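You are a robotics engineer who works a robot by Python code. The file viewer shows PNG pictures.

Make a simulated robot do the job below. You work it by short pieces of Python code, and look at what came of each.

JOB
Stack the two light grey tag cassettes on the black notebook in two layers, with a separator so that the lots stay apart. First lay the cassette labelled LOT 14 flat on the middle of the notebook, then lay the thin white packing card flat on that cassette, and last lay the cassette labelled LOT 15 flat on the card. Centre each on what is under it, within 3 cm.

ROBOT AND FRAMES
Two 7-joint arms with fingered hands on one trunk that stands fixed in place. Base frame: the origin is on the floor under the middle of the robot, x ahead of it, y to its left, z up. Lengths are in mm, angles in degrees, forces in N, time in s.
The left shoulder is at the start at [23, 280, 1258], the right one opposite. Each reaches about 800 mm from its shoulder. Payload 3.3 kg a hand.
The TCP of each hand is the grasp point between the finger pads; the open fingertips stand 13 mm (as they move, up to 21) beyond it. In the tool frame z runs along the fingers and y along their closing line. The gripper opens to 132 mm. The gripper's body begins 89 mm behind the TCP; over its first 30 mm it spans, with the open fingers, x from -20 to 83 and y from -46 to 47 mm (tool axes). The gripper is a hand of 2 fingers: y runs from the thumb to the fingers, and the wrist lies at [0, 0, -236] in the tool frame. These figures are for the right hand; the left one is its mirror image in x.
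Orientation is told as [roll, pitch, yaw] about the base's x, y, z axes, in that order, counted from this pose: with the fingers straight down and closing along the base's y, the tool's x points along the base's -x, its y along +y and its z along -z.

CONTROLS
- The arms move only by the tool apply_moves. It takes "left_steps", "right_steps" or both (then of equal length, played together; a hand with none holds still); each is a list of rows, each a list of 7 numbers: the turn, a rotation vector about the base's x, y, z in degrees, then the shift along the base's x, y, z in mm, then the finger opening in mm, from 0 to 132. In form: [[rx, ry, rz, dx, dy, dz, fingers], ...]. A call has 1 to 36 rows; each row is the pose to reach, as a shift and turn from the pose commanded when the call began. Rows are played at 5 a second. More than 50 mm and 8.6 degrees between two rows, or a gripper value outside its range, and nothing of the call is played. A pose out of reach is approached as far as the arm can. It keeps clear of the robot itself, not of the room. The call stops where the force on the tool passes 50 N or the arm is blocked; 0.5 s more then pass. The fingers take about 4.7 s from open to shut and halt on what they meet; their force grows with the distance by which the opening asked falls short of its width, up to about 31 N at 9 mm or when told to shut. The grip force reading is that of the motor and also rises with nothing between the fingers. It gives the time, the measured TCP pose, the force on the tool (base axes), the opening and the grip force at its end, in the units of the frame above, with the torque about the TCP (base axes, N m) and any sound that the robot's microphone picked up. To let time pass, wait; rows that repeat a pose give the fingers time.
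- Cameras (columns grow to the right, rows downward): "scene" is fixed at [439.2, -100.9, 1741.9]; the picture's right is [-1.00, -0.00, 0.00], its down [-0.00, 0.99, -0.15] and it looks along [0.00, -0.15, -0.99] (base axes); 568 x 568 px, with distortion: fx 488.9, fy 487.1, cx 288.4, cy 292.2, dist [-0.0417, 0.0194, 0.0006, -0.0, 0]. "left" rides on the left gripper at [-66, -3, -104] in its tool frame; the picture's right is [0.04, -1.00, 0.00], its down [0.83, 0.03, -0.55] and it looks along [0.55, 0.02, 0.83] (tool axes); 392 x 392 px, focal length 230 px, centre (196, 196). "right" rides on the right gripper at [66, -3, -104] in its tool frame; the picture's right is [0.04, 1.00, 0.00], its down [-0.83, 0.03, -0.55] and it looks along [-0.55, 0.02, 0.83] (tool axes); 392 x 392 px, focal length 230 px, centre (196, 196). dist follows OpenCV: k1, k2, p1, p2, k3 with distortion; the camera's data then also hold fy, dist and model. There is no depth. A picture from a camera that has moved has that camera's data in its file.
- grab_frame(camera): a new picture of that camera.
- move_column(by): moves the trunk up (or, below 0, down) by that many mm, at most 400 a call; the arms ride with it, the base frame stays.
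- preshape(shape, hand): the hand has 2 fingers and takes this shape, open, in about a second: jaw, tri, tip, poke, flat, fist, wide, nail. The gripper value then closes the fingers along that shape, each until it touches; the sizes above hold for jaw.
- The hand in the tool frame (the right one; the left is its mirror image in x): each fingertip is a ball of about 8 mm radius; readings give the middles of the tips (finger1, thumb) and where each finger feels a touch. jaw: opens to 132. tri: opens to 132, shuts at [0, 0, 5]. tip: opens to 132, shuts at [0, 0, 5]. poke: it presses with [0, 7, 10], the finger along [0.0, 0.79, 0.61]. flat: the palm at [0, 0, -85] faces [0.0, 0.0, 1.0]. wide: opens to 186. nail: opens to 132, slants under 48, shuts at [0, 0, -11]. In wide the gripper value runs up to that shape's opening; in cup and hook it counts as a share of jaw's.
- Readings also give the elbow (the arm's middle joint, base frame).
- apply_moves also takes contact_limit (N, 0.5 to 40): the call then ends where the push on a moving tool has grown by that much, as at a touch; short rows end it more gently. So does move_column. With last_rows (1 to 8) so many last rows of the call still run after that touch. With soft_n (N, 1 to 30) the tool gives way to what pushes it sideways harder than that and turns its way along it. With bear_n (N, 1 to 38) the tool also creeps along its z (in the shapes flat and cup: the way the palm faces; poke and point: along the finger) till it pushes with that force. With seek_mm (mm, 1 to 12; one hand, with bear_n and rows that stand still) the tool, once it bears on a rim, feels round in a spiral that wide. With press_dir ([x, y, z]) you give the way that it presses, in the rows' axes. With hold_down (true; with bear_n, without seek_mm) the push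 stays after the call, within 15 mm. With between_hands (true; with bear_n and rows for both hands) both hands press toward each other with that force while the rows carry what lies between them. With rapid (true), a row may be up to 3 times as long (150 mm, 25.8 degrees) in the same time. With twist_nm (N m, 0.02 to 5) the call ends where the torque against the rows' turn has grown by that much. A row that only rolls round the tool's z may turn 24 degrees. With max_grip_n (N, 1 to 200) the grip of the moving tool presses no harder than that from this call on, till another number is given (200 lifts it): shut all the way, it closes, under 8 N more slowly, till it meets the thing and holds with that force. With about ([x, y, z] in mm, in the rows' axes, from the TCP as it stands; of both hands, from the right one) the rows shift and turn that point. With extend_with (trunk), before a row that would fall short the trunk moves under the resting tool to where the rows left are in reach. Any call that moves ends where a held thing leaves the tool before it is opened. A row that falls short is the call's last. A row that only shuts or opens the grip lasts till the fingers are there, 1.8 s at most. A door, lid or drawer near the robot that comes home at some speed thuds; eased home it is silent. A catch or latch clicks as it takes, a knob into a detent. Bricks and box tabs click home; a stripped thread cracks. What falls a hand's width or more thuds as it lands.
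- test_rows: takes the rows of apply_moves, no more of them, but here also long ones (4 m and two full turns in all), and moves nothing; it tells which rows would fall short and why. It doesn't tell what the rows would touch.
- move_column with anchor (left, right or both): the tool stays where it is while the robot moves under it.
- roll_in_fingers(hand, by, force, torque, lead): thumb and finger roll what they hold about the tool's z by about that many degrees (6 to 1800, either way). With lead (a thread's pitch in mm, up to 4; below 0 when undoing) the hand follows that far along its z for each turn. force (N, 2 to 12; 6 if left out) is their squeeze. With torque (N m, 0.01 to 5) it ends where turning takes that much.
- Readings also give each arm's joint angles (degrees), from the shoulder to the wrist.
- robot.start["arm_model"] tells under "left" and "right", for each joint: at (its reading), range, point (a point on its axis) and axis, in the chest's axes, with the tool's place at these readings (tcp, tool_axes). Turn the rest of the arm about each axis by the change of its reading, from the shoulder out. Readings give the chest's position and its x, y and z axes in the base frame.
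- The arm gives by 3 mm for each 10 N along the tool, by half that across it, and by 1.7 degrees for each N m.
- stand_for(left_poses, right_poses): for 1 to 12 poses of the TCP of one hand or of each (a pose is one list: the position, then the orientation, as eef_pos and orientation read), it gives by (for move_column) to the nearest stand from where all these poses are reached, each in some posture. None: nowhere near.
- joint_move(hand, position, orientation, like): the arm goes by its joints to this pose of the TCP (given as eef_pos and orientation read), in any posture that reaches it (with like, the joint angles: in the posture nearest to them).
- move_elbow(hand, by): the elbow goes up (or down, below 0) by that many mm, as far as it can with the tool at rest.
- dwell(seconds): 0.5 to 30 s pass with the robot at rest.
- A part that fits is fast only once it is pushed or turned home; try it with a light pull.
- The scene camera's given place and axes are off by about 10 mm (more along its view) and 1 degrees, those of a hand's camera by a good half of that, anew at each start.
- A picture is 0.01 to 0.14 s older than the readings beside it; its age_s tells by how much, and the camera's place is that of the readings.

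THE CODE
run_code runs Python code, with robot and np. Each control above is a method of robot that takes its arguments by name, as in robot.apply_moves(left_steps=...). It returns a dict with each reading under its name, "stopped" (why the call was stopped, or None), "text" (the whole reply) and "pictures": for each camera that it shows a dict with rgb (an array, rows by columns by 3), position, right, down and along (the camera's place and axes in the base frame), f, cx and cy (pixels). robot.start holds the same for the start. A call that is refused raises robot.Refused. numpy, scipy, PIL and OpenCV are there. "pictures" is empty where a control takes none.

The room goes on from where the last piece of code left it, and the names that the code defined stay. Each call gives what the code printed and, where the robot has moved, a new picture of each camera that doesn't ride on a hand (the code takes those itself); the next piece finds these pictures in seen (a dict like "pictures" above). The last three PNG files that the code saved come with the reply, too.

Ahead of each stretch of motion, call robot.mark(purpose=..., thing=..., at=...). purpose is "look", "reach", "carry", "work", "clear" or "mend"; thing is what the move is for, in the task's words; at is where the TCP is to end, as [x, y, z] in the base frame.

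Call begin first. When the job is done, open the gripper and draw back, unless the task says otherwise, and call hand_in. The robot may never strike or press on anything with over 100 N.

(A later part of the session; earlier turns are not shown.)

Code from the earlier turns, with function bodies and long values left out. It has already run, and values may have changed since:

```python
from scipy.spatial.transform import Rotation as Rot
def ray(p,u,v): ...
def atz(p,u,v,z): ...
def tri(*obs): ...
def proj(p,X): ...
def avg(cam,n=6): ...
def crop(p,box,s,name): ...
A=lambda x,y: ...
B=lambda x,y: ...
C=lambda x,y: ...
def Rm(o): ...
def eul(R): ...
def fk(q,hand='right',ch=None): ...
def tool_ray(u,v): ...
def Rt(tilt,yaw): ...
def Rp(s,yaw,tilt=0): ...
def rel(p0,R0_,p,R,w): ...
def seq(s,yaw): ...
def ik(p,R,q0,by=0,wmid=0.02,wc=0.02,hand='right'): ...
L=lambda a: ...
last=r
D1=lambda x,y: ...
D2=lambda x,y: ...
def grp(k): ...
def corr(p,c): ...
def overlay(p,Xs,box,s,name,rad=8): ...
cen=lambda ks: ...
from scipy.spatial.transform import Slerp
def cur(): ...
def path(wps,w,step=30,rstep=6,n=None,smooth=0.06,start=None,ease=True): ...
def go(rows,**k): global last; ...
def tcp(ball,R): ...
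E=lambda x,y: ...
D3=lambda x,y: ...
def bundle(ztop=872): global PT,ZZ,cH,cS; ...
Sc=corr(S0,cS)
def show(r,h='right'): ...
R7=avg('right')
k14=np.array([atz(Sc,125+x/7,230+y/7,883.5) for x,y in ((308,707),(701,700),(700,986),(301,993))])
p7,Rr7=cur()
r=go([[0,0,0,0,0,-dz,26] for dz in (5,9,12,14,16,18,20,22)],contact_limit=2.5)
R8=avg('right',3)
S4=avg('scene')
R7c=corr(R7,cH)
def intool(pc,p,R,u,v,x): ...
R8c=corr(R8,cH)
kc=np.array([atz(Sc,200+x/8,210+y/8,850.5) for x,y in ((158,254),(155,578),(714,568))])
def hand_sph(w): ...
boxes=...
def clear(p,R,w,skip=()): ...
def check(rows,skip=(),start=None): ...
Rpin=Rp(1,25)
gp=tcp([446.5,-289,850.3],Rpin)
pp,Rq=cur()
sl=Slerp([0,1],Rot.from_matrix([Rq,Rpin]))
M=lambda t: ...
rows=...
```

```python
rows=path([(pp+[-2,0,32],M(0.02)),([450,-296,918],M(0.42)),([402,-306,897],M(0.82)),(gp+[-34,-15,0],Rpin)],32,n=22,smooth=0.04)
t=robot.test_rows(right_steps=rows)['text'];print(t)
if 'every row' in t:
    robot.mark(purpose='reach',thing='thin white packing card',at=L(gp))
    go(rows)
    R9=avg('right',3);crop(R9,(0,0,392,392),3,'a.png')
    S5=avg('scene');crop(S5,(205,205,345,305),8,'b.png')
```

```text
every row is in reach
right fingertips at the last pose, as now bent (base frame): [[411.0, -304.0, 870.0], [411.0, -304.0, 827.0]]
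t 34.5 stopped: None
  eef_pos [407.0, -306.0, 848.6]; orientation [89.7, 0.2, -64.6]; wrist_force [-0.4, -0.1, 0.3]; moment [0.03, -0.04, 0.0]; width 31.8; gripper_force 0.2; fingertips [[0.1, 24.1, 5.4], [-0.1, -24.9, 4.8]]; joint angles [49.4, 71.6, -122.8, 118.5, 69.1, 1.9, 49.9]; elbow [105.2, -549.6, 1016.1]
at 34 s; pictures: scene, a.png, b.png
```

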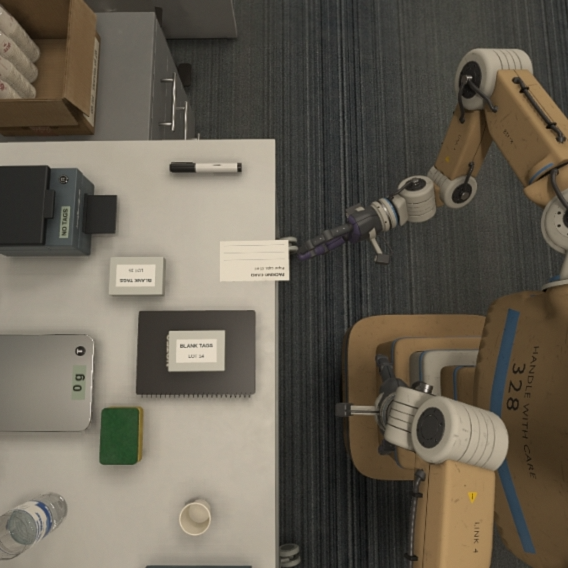

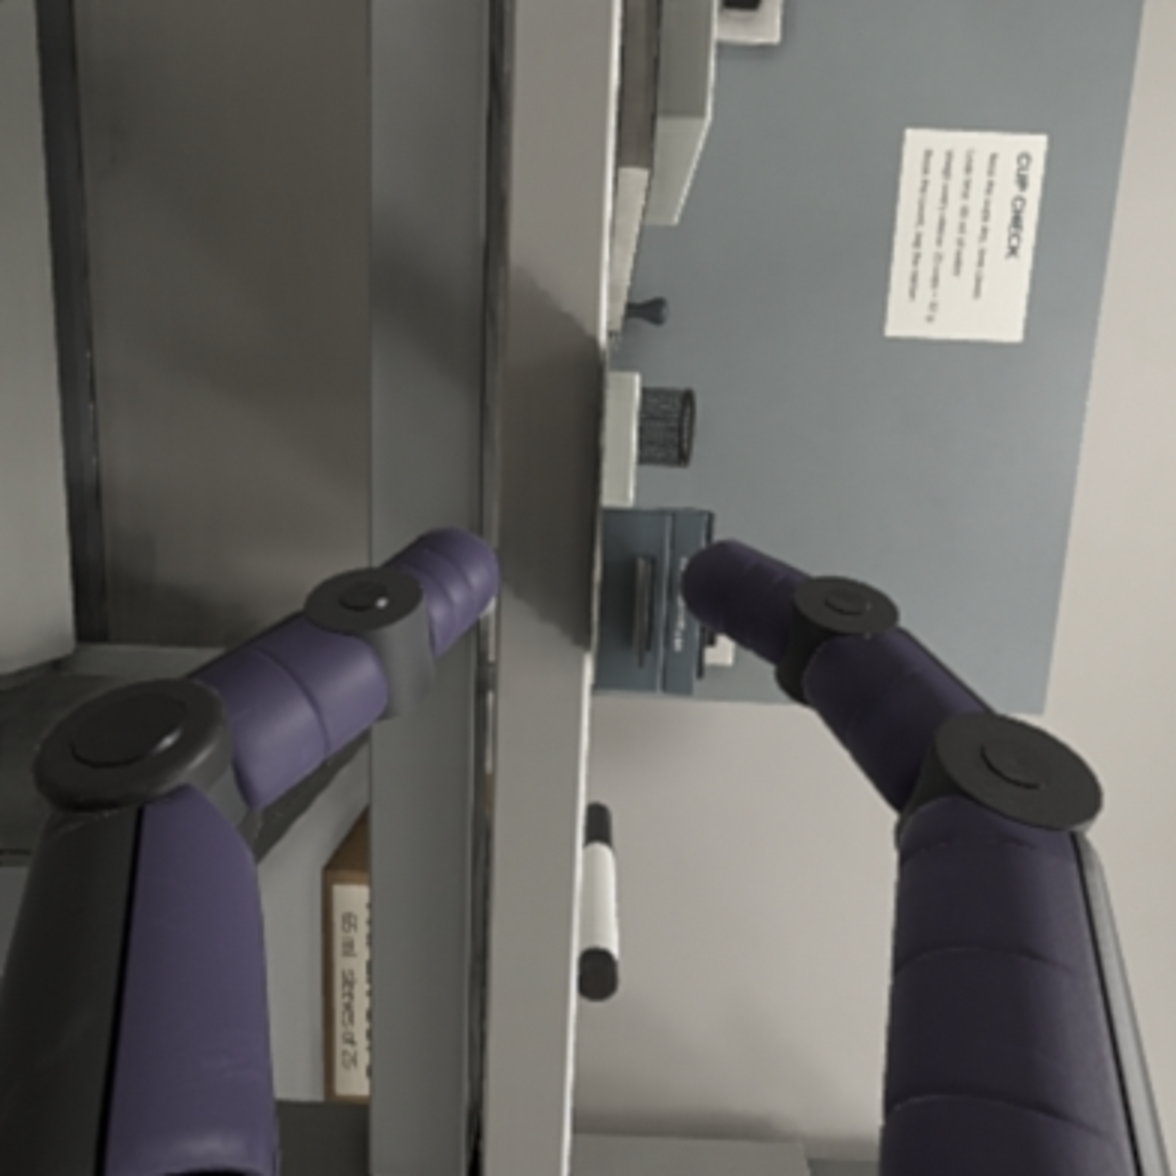

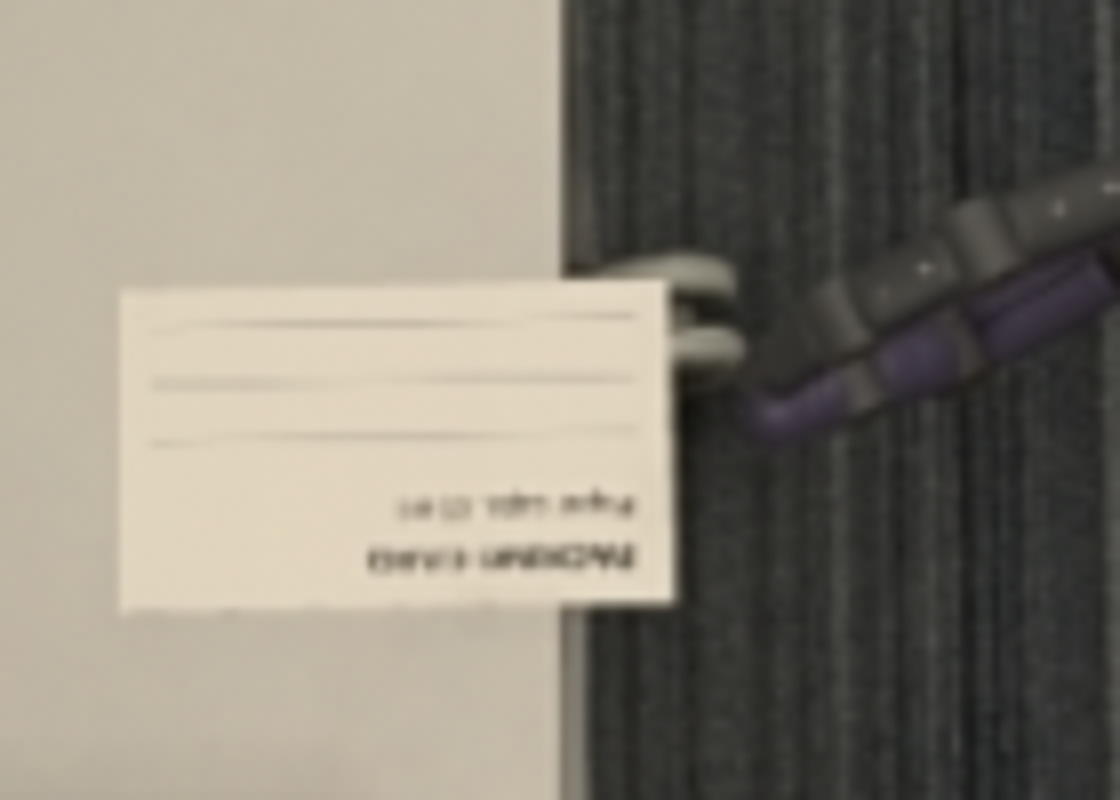

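```python
kc=np.array([atz(Sc,205+x/8,205+y/8,850.5) for x,y in ((120,290),(119,614),(678,604),(670,280))]);print(kc,kc.mean(0))
pp,Rq=cur();tp=[pp+Rq@np.array(t) for t in last['right_fingertips']]
print(tp,[(proj(Sc,t)-205)*8 for t in tp])
near=kc[2:].mean(0)
gp=tcp([near[0]+12,near[1],850.6],Rpin);print(gp)
r=go(path([(gp,Rpin)],20,n=7),contact_limit=4)
R9=avg('right',3);crop(R9,(0,0,392,392),3,'a.png')
S5=avg('scene');crop(S5,(205,205,345,305),8,'b.png')
```

```text
[[ 563.3 -327.9  850.5]
 [ 561.8 -251.9  850.5]
 [ 434.7 -254.3  850.5]
 [ 436.6 -330.4  850.5]] [ 499.1 -291.1  850.5]
[array([ 412. , -303.6,  872.7]), array([ 411.2, -304. ,  823.7])] [array([779.8, 371.3]), array([776.6, 416.7])]
[ 443.1 -294.5  850.6]
t 36.5 stopped: None
  eef_pos [443.1, -294.3, 851.8]; orientation [90.1, 0.0, -65.2]; wrist_force [1.2, 0.0, -0.6]; moment [0.01, 0.0, -0.01]; width 20.3; gripper_force 0.0; fingertips [[0.5, 18.1, 5.2], [0.2, -17.7, 4.4]]; joint angles [52.2, 67.6, -119.1, 114.7, 65.3, -2.9, 52.7]; elbow [124.3, -540.3, 1007.5]
at 37 s; pictures: scene, a.png, b.png
```

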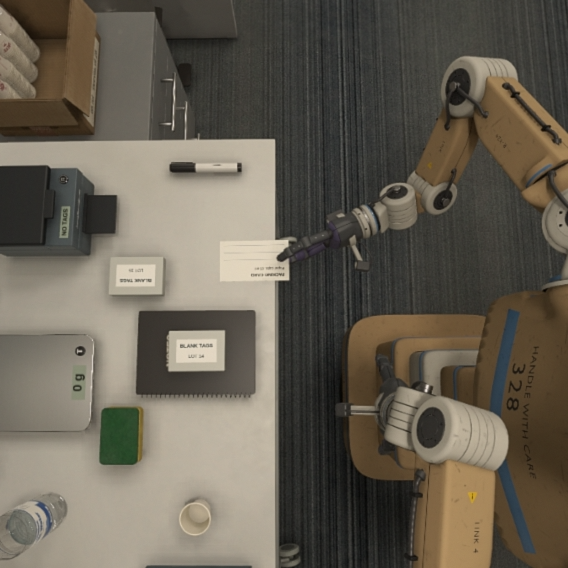

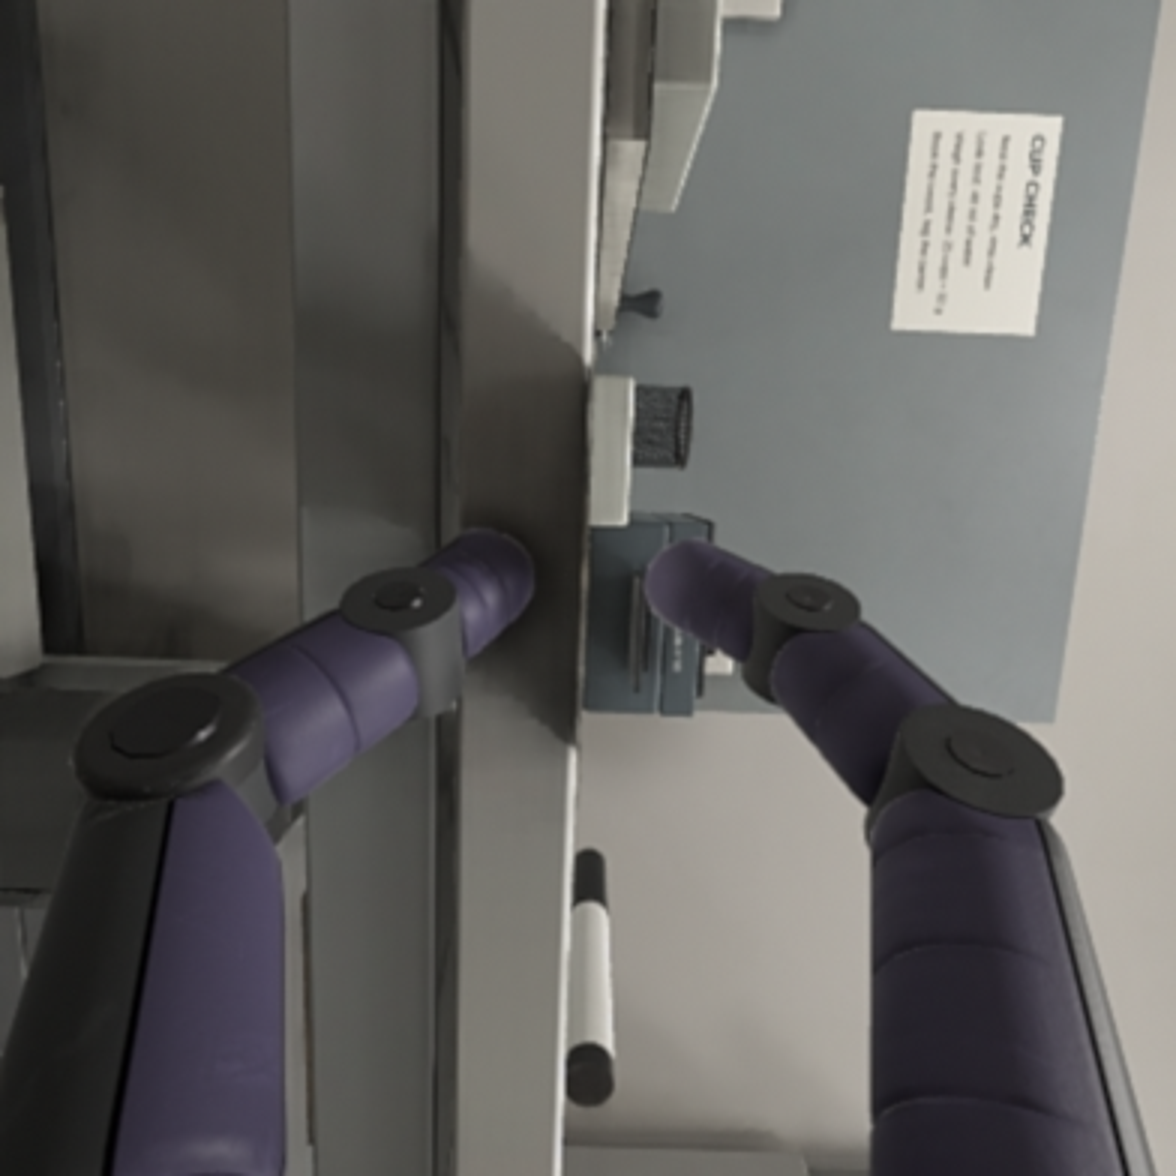

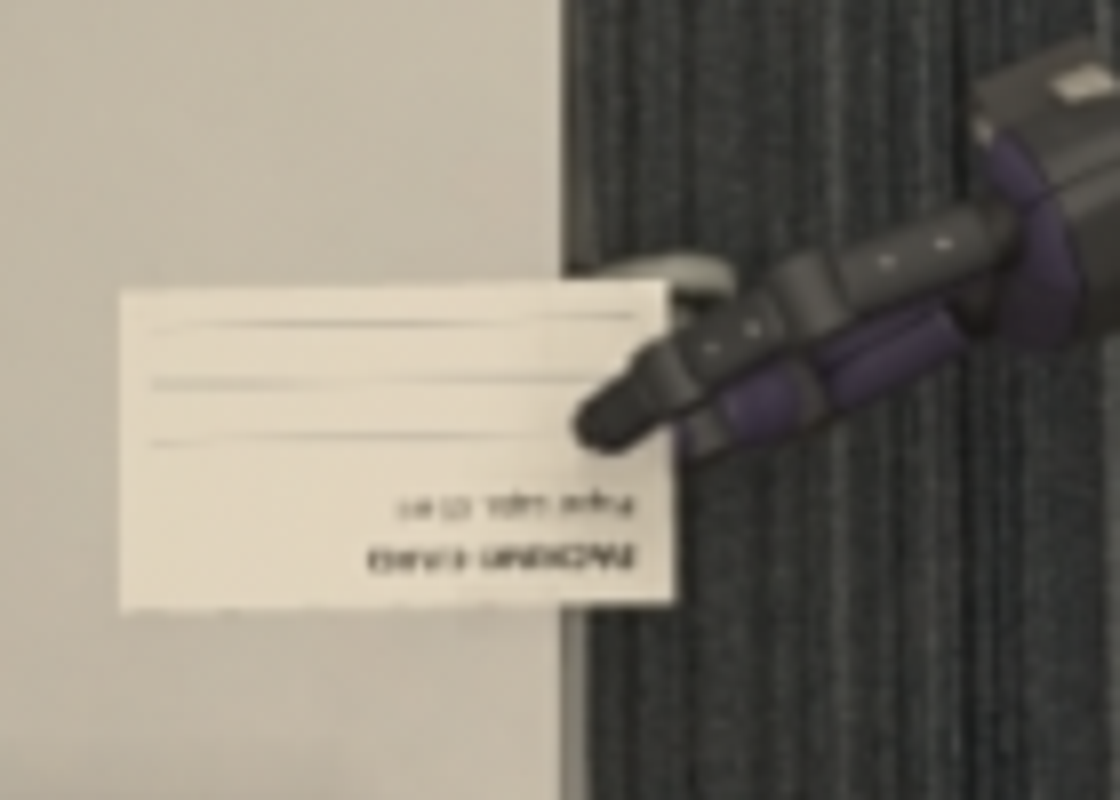

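```python
r=go([[0,0,0,0,0,0,0]],max_grip_n=15)
R9=avg('right',3);crop(R9,(0,0,392,392),3,'a.png')
S5=avg('scene');crop(S5,(205,205,345,305),8,'b.png')
```

```text
t 37.8 stopped: None
  eef_pos [442.8, -294.7, 851.6]; orientation [90.1, -0.1, -65.2]; wrist_force [-0.3, -0.3, 0.1]; mean force [0.11, 0.17, -0.01]; moment [0.02, -0.01, -0.03]; width 0.0; gripper_force 14.8; fingertips [[0.1, 6.3, 3.9], [0.1, -5.9, 4.4]]; touch [[0.3, 0.4, 4.1], [0.2, -0.4, 4.1]]; joint angles [52.2, 67.7, -119.1, 114.8, 65.3, -2.9, 52.6]; elbow [124.4, -542.2, 1007.4]
at 38 s; pictures: scene, a.png, b.png
```

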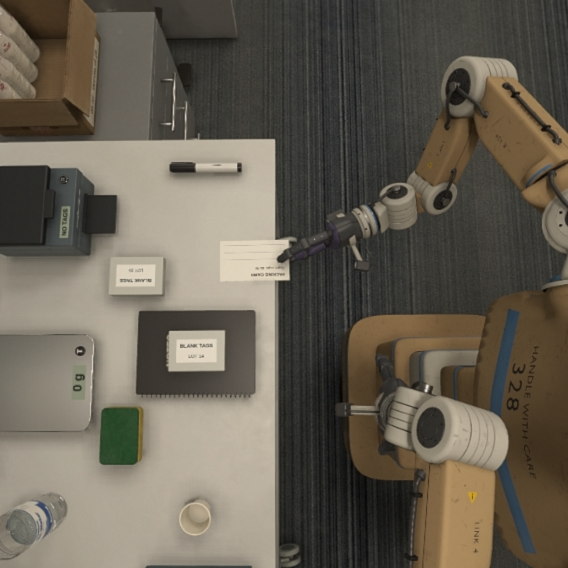

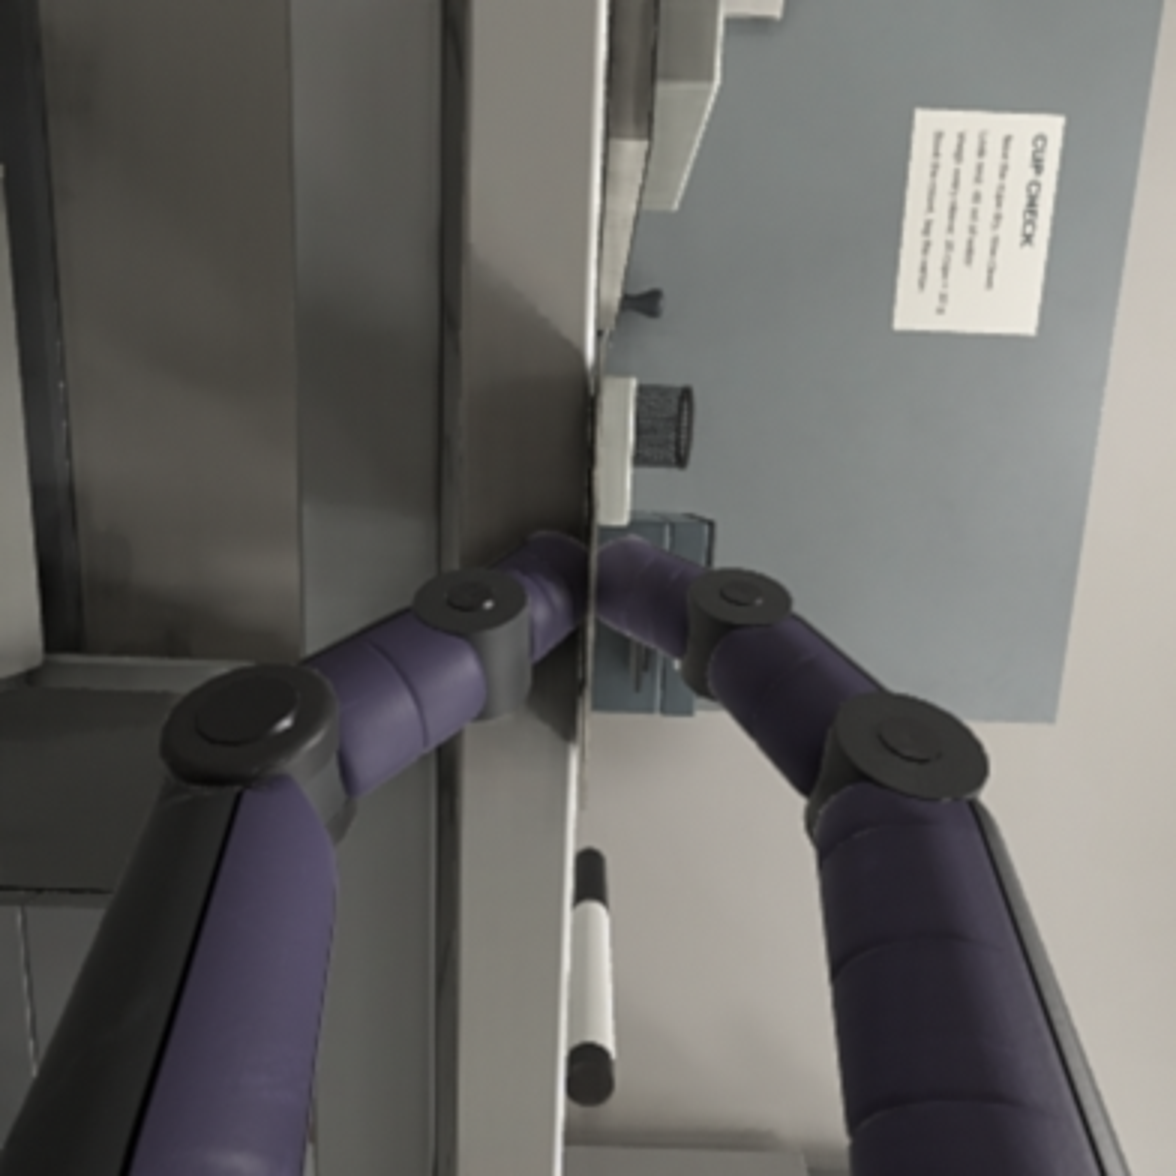

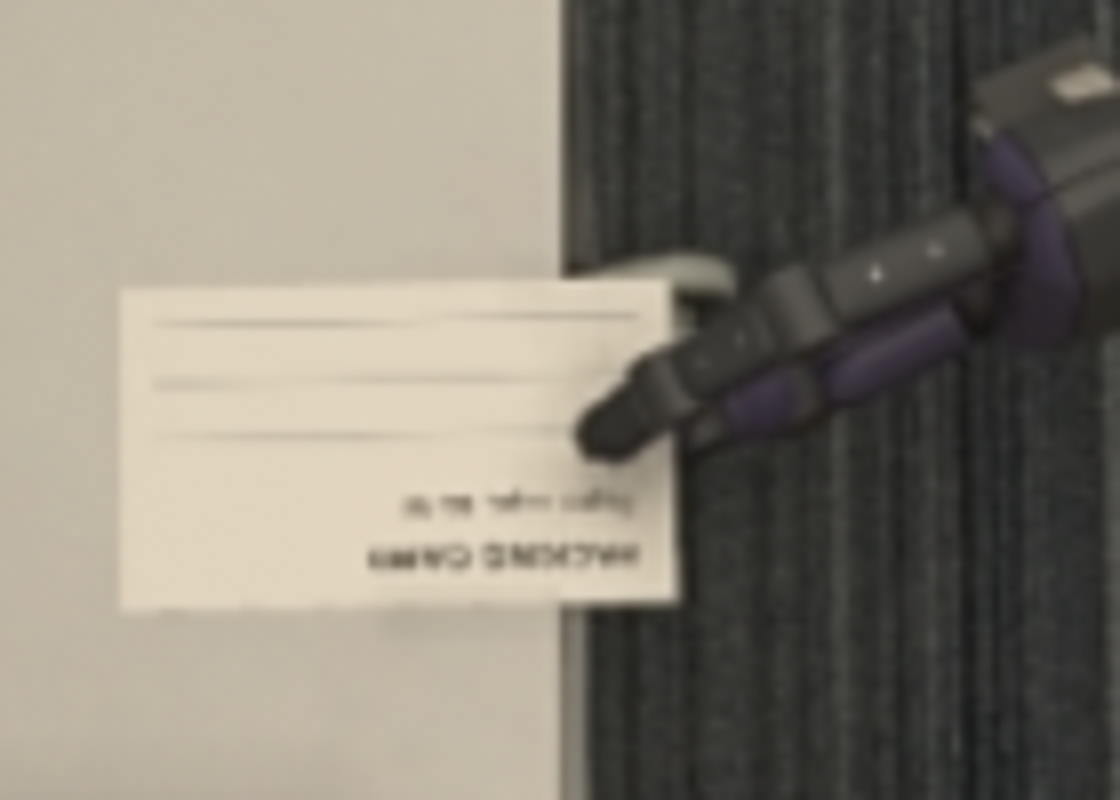

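```python
pp,Rq=cur()
Ry=lambda a:Rot.from_euler('y',a,degrees=True).as_matrix()
Rl=Ry(12)@Rq
pl=np.array([532,-127.5,907.])-4*Rl[:,2]
rows=path([(pp+[0,0,72],Rq),([480,-230,940],Ry(3)@Rq),(pl+[-4,-8,30],Ry(10)@Rq),(pl+[0,0,13],Rl)],0,n=20,smooth=0.06)
check(rows,skip=('card',))
t=robot.test_rows(right_steps=rows)['text']
if 'every row' in t:
    robot.mark(purpose='carry',thing='thin white packing card',at=L(pl))
    go(rows)
    R10=avg('right',3);crop(R10,(0,0,392,392),3,'a.png')
    S6=avg('scene');crop(S6,(130,290,290,410),7,'b.png')
```

```text
[ 442.8 -294.7  858.2] [('table', (5.1, 0)), ('nb', (96.0, 0))]
[ 442.8 -294.7  867. ] [('table', (7.5, 0)), ('nb', (96.0, 0))]
[ 442.8 -294.7  877.7] [('table', (14.8, 0)), ('nb', (96.3, 0))]
[ 442.9 -294.6  890. ] [('table', (25.5, 0)), ('nb', (97.7, 0))]
[ 443.2 -293.9  903.3] [('table', (37.0, 2)), ('nb', (100.2, 0))]
[ 445.  -290.9  915.6] [('table', (47.1, 3)), ('nb', (101.3, 0))]
[ 449.6 -283.   924.3] [('table', (51.8, 7)), ('nb', (97.2, 0))]
[ 456.8 -270.4  929.5] [('table', (51.8, 8)), ('nb', (88.1, 0))]
[ 465.1 -256.   933.4] [('table', (50.3, 9)), ('nb', (78.2, 0))]
[ 473.5 -241.   936.7] [('table', (48.7, 10)), ('nb', (70.1, 0))]
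[ 481.7 -225.8  938.8] [('table', (47.3, 10)), ('nb', (63.5, 2))]
[ 489.3 -210.4  939.4] [('table', (45.9, 10)), ('nb', (57.2, 4))]
[ 496.6 -195.3  939.1] [('table', (44.8, 10)), ('nb', (50.6, 7))]
[ 503.6 -180.8  938.8] [('table', (44.4, 10)), ('nb', (46.5, 9))]
[ 510.1 -167.2  938.4] [('nb', (43.5, 9)), ('table', (44.5, 10))]
[ 515.9 -155.   937.4] [('nb', (40.6, 10)), ('c14', (43.0, 0))]
[ 520.7 -145.1  934.8] [('nb', (36.9, 10)), ('c14', (38.4, 0))]
[ 524.2 -137.8  930.3] [('nb', (32.2, 10)), ('c14', (32.9, 0))]
[ 526.7 -132.7  925.2] [('c14', (27.2, 0)), ('nb', (27.3, 10))]
[ 528.4 -129.2  920.7] [('c14', (22.5, 0)), ('nb', (23.2, 10))]
every row is in reach
right fingertips at the last pose, as now bent (base frame): [[533.0, -127.0, 925.0], [531.0, -127.0, 913.0]]
t 42.3 stopped: None
  eef_pos [529.6, -127.4, 919.6]; orientation [79.0, 4.9, -65.7]; wrist_force [-0.1, 0.3, -0.1]; moment [-0.02, -0.01, 0.01]; width 0.0; gripper_force 14.7; fingertips [[0.1, 6.3, 3.9], [-0.3, -4.9, 4.1]]; touch [[-0.3, 1.0, 3.8], [-0.6, 0.1, 4.1]]; joint angles [73.9, 45.4, -106.7, 121.3, 34.2, -47.1, 66.0]; elbow [241.1, -467.1, 1024.8]
at 42 s; pictures: scene, a.png, b.png
```

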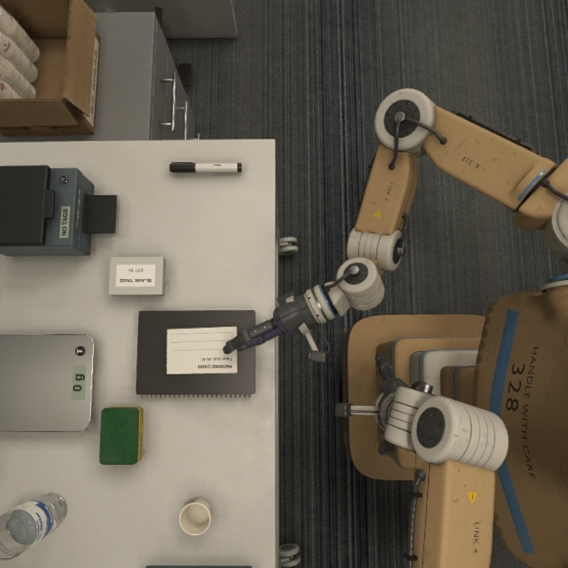

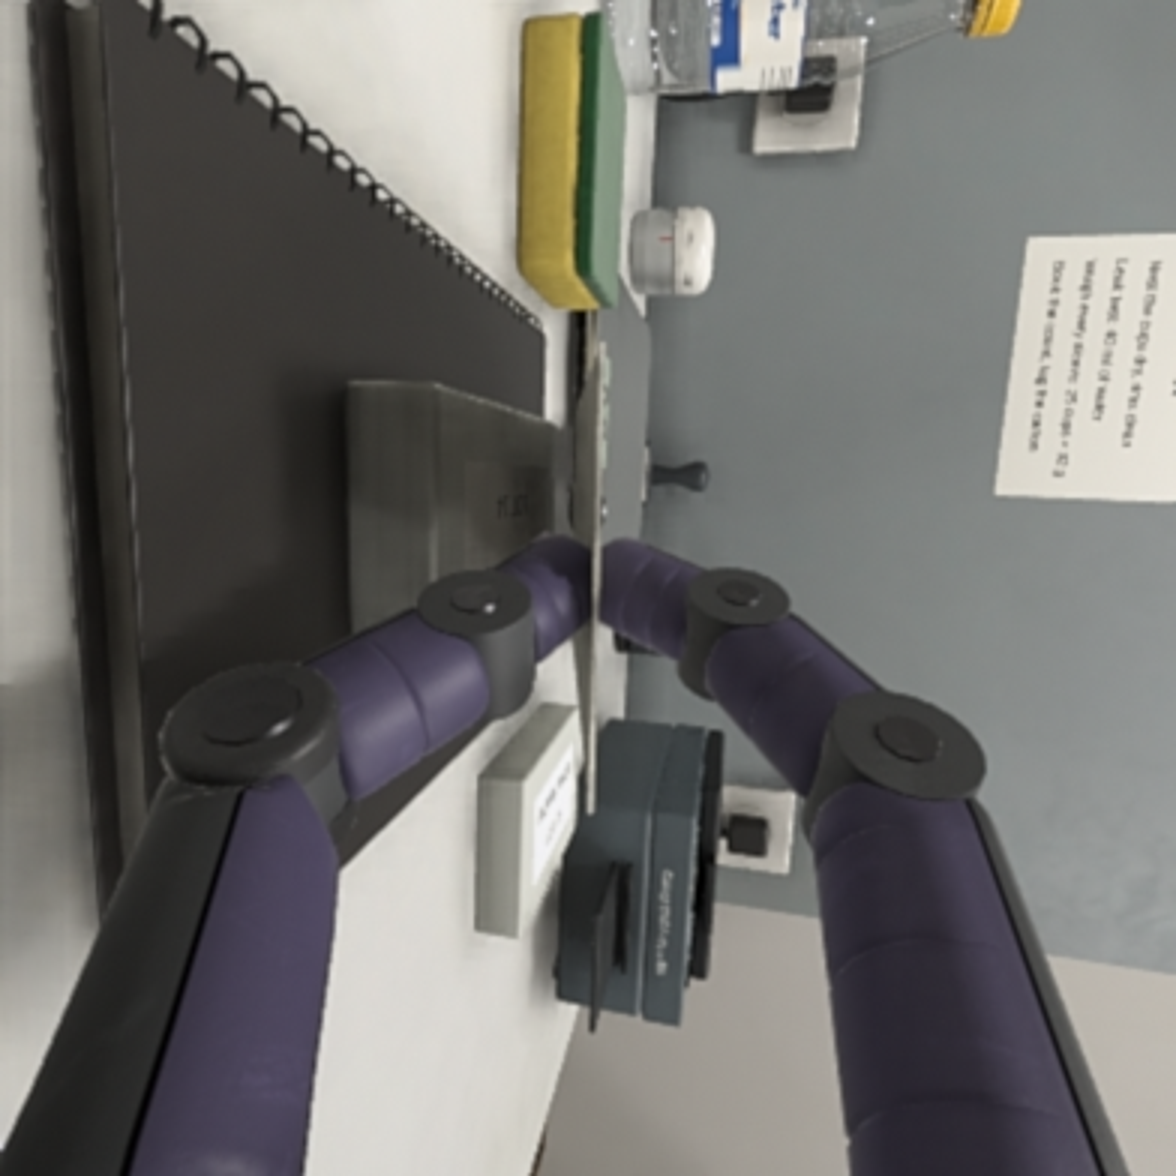

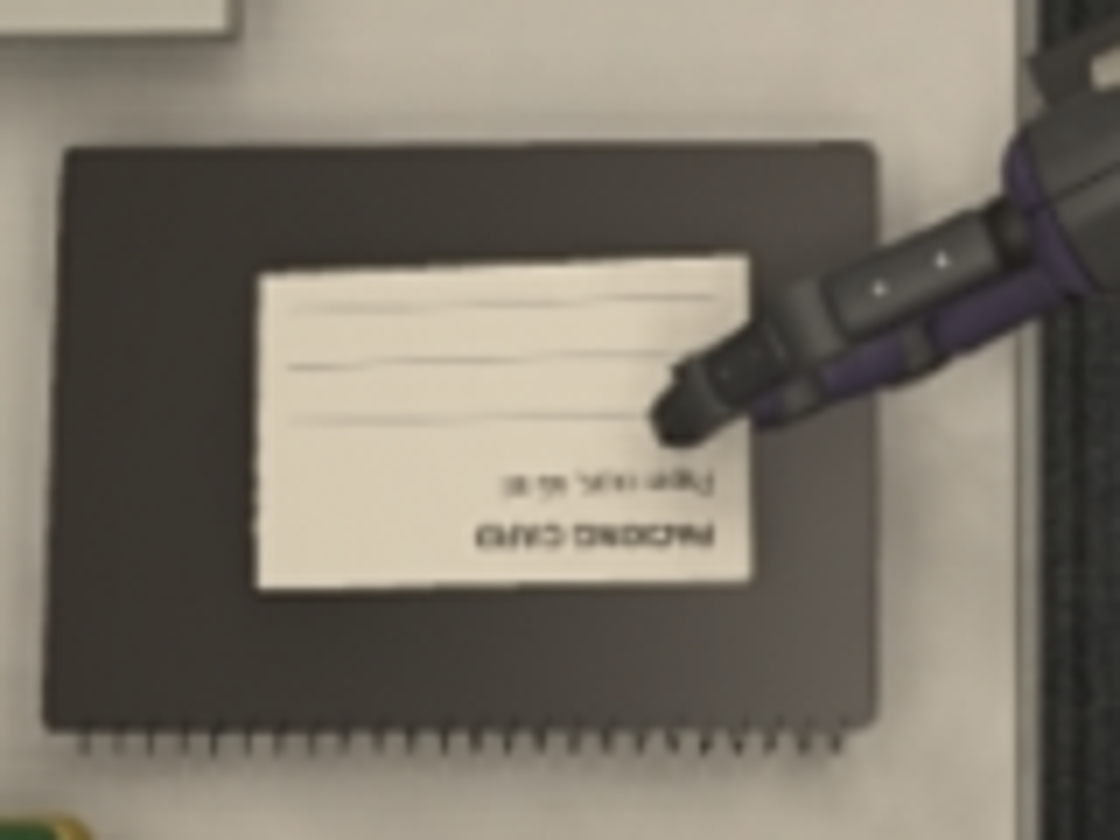

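```python
pp,Rq=cur();R10c=corr(R10,cH)
F=lambda x,y:(Sc,130+x/7,290+y/7)
print('far L',tri(F(256,590),(R10c,577/3,412/3)),'near R',tri(F(750,255),(R10c,590/3,812/3)),'near L',tri(F(753,580),(R10c,604/3,360/3)))
print('c14 nearL top',tri((Sc,125+700/7,230+986/7),(R10c,438/3,381/3)),'farL top',tri((Sc,125+301/7,230+993/7),(R10c,558/3,425/3)))
o,d=ray(R10c,348/3,379/3);print('nearL bottom',o+d*(545.3-o[0])/d[0])
tp=[pp+Rq@np.array(t) for t in last['right_fingertips']];print(tp, atz(*F(683,415),tp[0][2]))
for n,(u,v,x) in {'ttip':(560,575,0),'tdip':(475,600,10),'tdip_out':(418,605,10),'tpip':(250,718,12),'tpip_out':(160,740,12),'mid_out':(360,632,3),'mid_in':(425,750,-3),'dist_out':(515,553,2),'dist_in':(560,642,-2)}.items():
    print(n,intool(R10c,pp,Rq,u/3,v/3,x))
crop(R10,(110,110,230,290),6,'a.png')
```

```text
far L (array([643.8, -85.4, 888.8]), [0.1562031724446128, 0.15620317244458132]) near R (array([ 522.5, -163.6,  921.8]), [1.5252956107387552, 1.5252956107387414]) near L (array([520.1, -89.4, 920.6]), [0.4732175773213161, 0.4732175773212987])
c14 nearL top (array([545.2, -90.8, 883.6]), [0.765440283752096, 0.7654402837520854]) farL top (array([643. , -89.6, 882.8]), [0.07900522565077939, 0.07900522565072635])
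nearL bottom [545.3 -90.1 864.4]
[array([ 534.3, -125.7,  925. ]), array([ 532.3, -126. ,  914. ])] [ 536.5 -127.2  925. ]
ttip [ 0.  -6.4  7.3]
tdip [ 10.  -17.6 -16. ]
tdip_out [ 10.  -25.2 -17.9]
tpip [ 12.  -37.5 -42.9]
tpip_out [ 12.  -45.1 -46.6]
mid_out [  3.  -34.8 -15.6]
mid_in [ -3.  -22.2 -32.5]
dist_out [  2.  -14.7  10.8]
dist_in [-2.  -5.5 -9.4]
at 42 s; pictures: a.png
```

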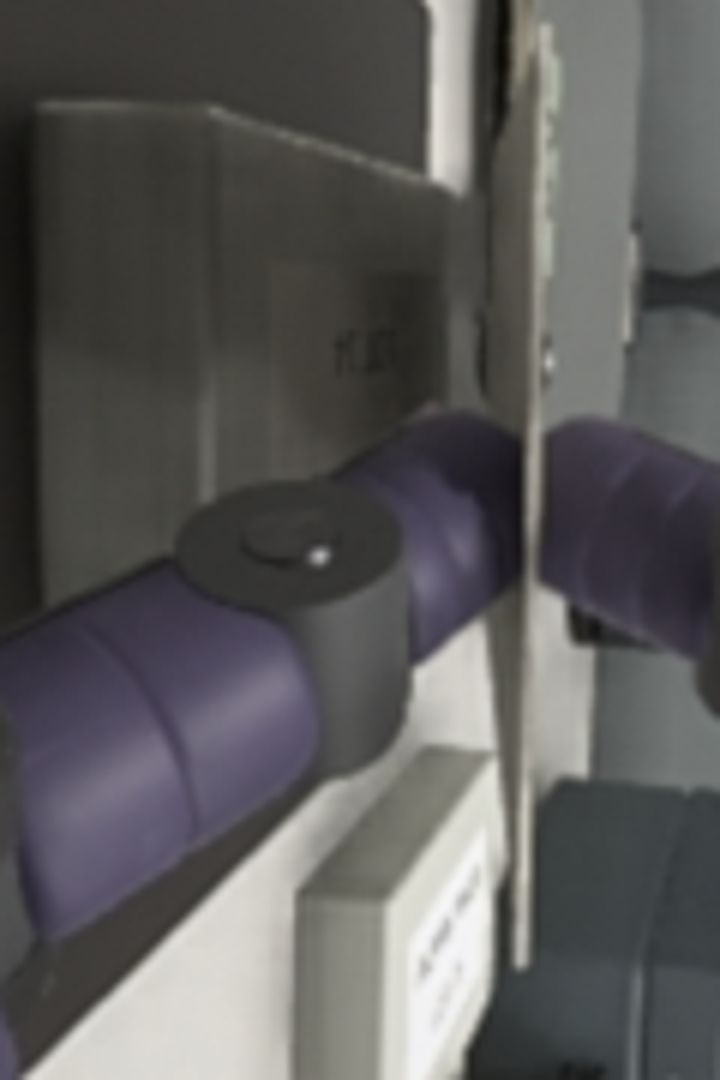

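```python
pp,Rq=cur()
tb=np.array([0,-14.5,5.])
rows=[rel(pp,Rq,pp+[0,0,-4],Rq,0),rel(pp,Rq,pp+[0,0,-8],Rq,0),rel(pp,Rq,pp+[0.5,0,-9],Rq,12),rel(pp,Rq,pp+[1,0,-10],Rq,12)]
b0=pp+[1,0,-10]+Rq@tb;b1=np.array([531.5,-126,875.]);print(b0)
for i in range(1,9):
    t=i/8;u=0.5*t+0.5*(3*t*t-2*t**3)
    R=Ry(15*min(1,u*1.15))@Rq
    rows.append(rel(pp,Rq,b0+(b1-b0)*u-R@tb,R,12))
boxes['nb']=([495,-199,850],[705,-42,863.3])
check(rows,skip=('card',))
t=robot.test_rows(right_steps=rows)['text']
if 'every row' in t:
    robot.mark(purpose='carry',thing='thin white packing card',at=L(pp+rows[-1][3:6]))
    go(rows,contact_limit=4)
    pp,Rq=cur();print([pp+Rq@np.array(t) for t in last['right_fingertips']])
    R11=avg('right',4);crop(R11,(0,0,392,392),3,'a.png')
    S6=avg('scene');crop(S6,(130,290,290,410),7,'b.png')
```

```text
[ 532.  -125.3  894.5]
[ 529.6 -127.4  915.6] [('nb', (17.2, 9)), ('c14', (17.4, 0))]
[ 529.6 -127.4  911.6] [('nb', (13.6, 9)), ('c14', (14.0, 0))]
[ 530.1 -127.4  910.6] [('c14', (9.4, 0)), ('nb', (10.4, 9))]
[ 530.6 -127.4  909.6] [('c14', (8.4, 0)), ('nb', (9.3, 9))]
[ 530.9 -127.5  908. ] [('c14', (7.4, 0)), ('nb', (9.1, 9))]
[ 531.4 -127.5  905.7] [('c14', (6.3, 0)), ('nb', (8.5, 8))]
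[ 532.  -127.6  902.9] [('c14', (5.3, 0)), ('nb', (7.6, 8))]
[ 532.6 -127.7  899.9] [('c14', (4.8, 0)), ('nb', (6.8, 8))]
[ 533.3 -127.8  896.8] [('c14', (4.8, 0)), ('nb', (5.9, 8))]
[ 533.8 -127.9  894. ] [('c14', (4.9, 0)), ('nb', (5.1, 7))]
[ 534.1 -128.   891.6] [('nb', (3.5, 7)), ('c14', (5.0, 0))]
[ 534.  -128.1  890. ] [('nb', (1.9, 7)), ('c14', (5.0, 0))]
every row is in reach
right fingertips at the last pose, as now bent (base frame): [[539.0, -128.0, 894.0], [534.0, -128.0, 884.0]]
t 45.7 stopped: stopped in row 12 (right hand): the force on the tool changed by as much as was asked; the commanded pose now lies on the row's line, as far along as the tool got
  eef_pos [532.4, -129.2, 891.7]; orientation [65.1, 11.2, -67.8]; wrist_force [0.2, 0.5, 3.6]; moment [-0.03, 0.11, -0.03]; width 14.6; gripper_force 0.1; fingertips [[-0.2, 14.3, 5.1], [0.0, -13.7, 4.3]]; touch [None, [-3.0, -42.9, -24.3]]; joint angles [84.4, 46.0, -102.1, 119.5, -7.1, -46.8, 106.8]; elbow [252.6, -472.1, 1067.9]
[array([ 543.1, -127.3,  902.3]), array([ 529.6, -127.3,  877.7])]
at 46 s; pictures: scene, a.png, b.png
```

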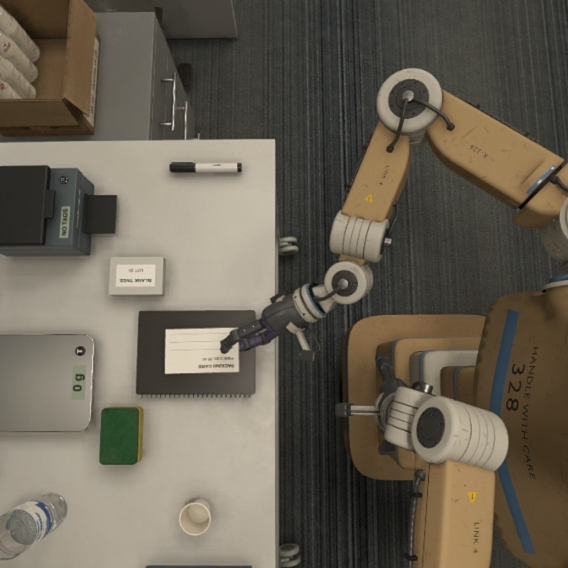

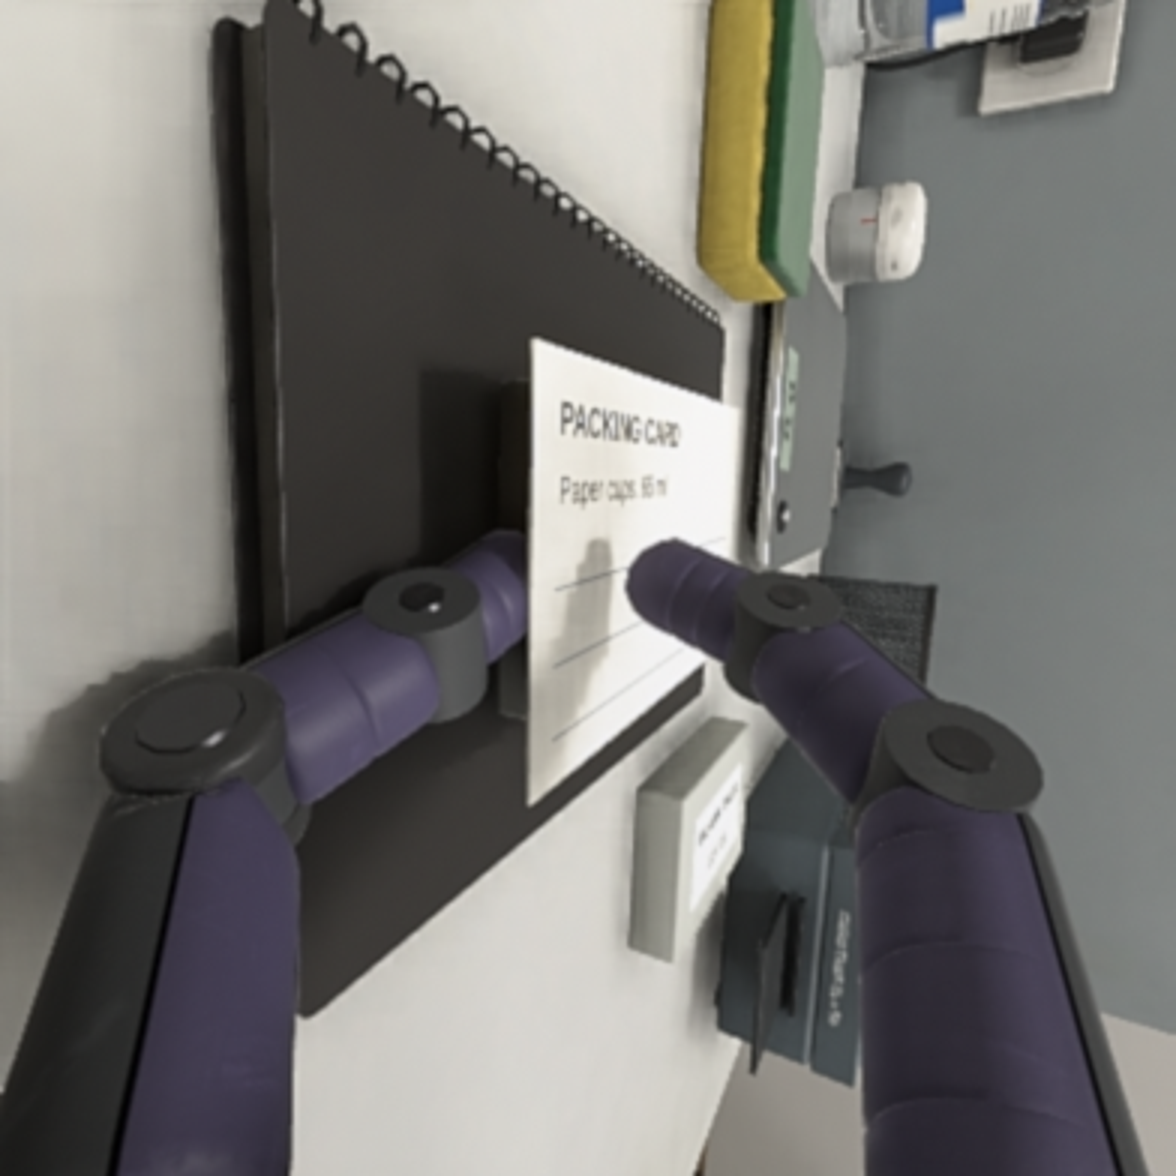

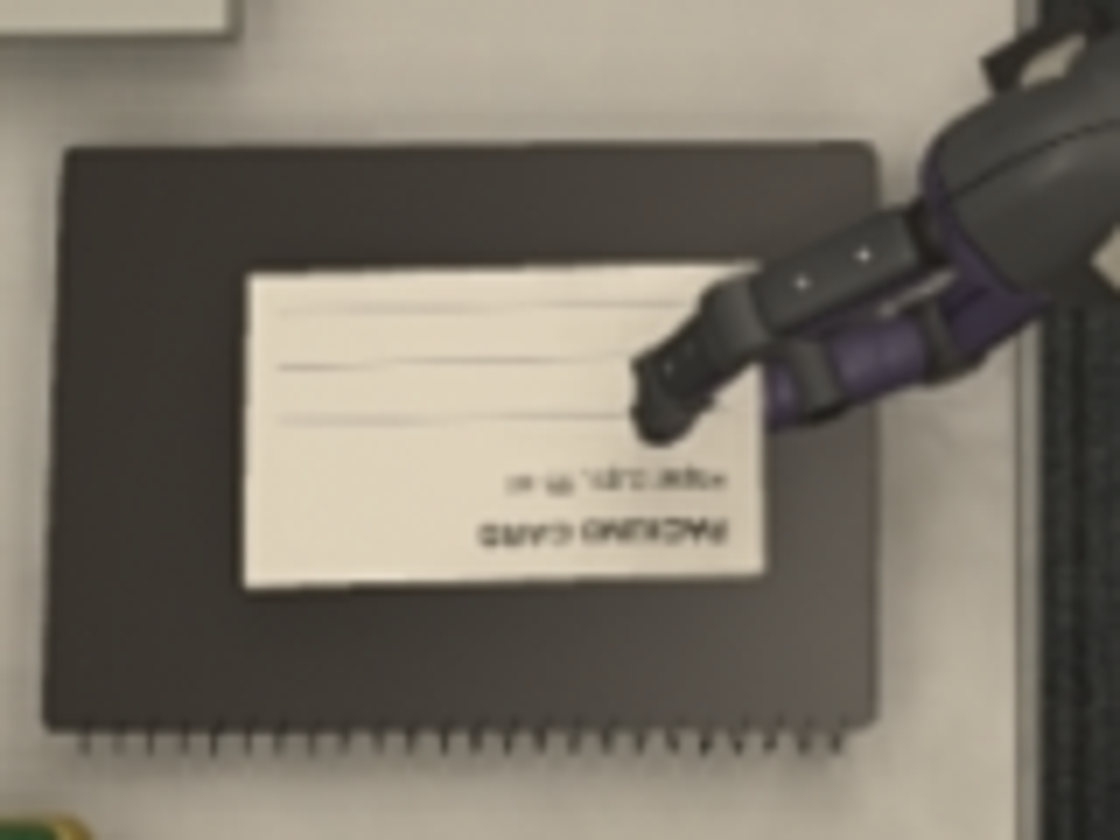

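```python
pp,Rq=cur();R11c=corr(R11,cH)
tc=pp+Rq@np.array(last['right_touch'][1]);print('touch',tc)
print('near L',tri(F(767,574),(R11c,531/3,336/3)),'far L',tri(F(243,590),(R11c,741/3,410/3)))
rows=[]
for a,dz in ((2,0.8),(4.5,1.2),(7,1.4),(9,1.4)):
    rows.append(rel(pp,Rq,tc+Ry(a)@(pp-tc)+[0,0,dz],Ry(a)@Rq,12))
print(tc+Ry(9)@(pp+Rq@np.array(last['right_fingertips'][1])-tc)+[0,0,1.4])
go(rows,contact_limit=4)
pp,Rq=cur();print([pp+Rq@np.array(t) for t in last['right_fingertips']])
R12=avg('right',4);crop(R12,(0,0,392,392),3,'a.png')
S6=avg('scene');crop(S6,(130,290,290,410),7,'b.png')
```

```text
touch [ 494.3 -141.9  863. ]
near L (array([519.9, -89. , 886.1]), [0.7533559424587677, 0.7533559424588367]) far L (array([648.1, -85.4, 884.2]), [0.03360620395166172, 0.03360620395166724])
[ 531.5 -127.3  873.4]
t 47.0 stopped: None
  eef_pos [536.2, -129.4, 885.6]; orientation [56.8, 14.3, -69.1]; wrist_force [-0.5, 1.0, 0.9]; moment [0.02, 0.0, -0.03]; width 13.2; gripper_force 0.1; fingertips [[-0.2, 14.3, 5.1], [-0.7, -13.0, 4.5]]; touch [None, [-5.7, -22.5, 8.0]]; joint angles [89.9, 43.8, -98.8, 115.8, -26.9, -38.7, 125.1]; elbow [259.4, -463.7, 1089.2]
[array([ 548.4, -127.4,  894.4]), array([ 532.1, -128.2,  872.5])]
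at 47 s; pictures: scene, a.png, b.png
```

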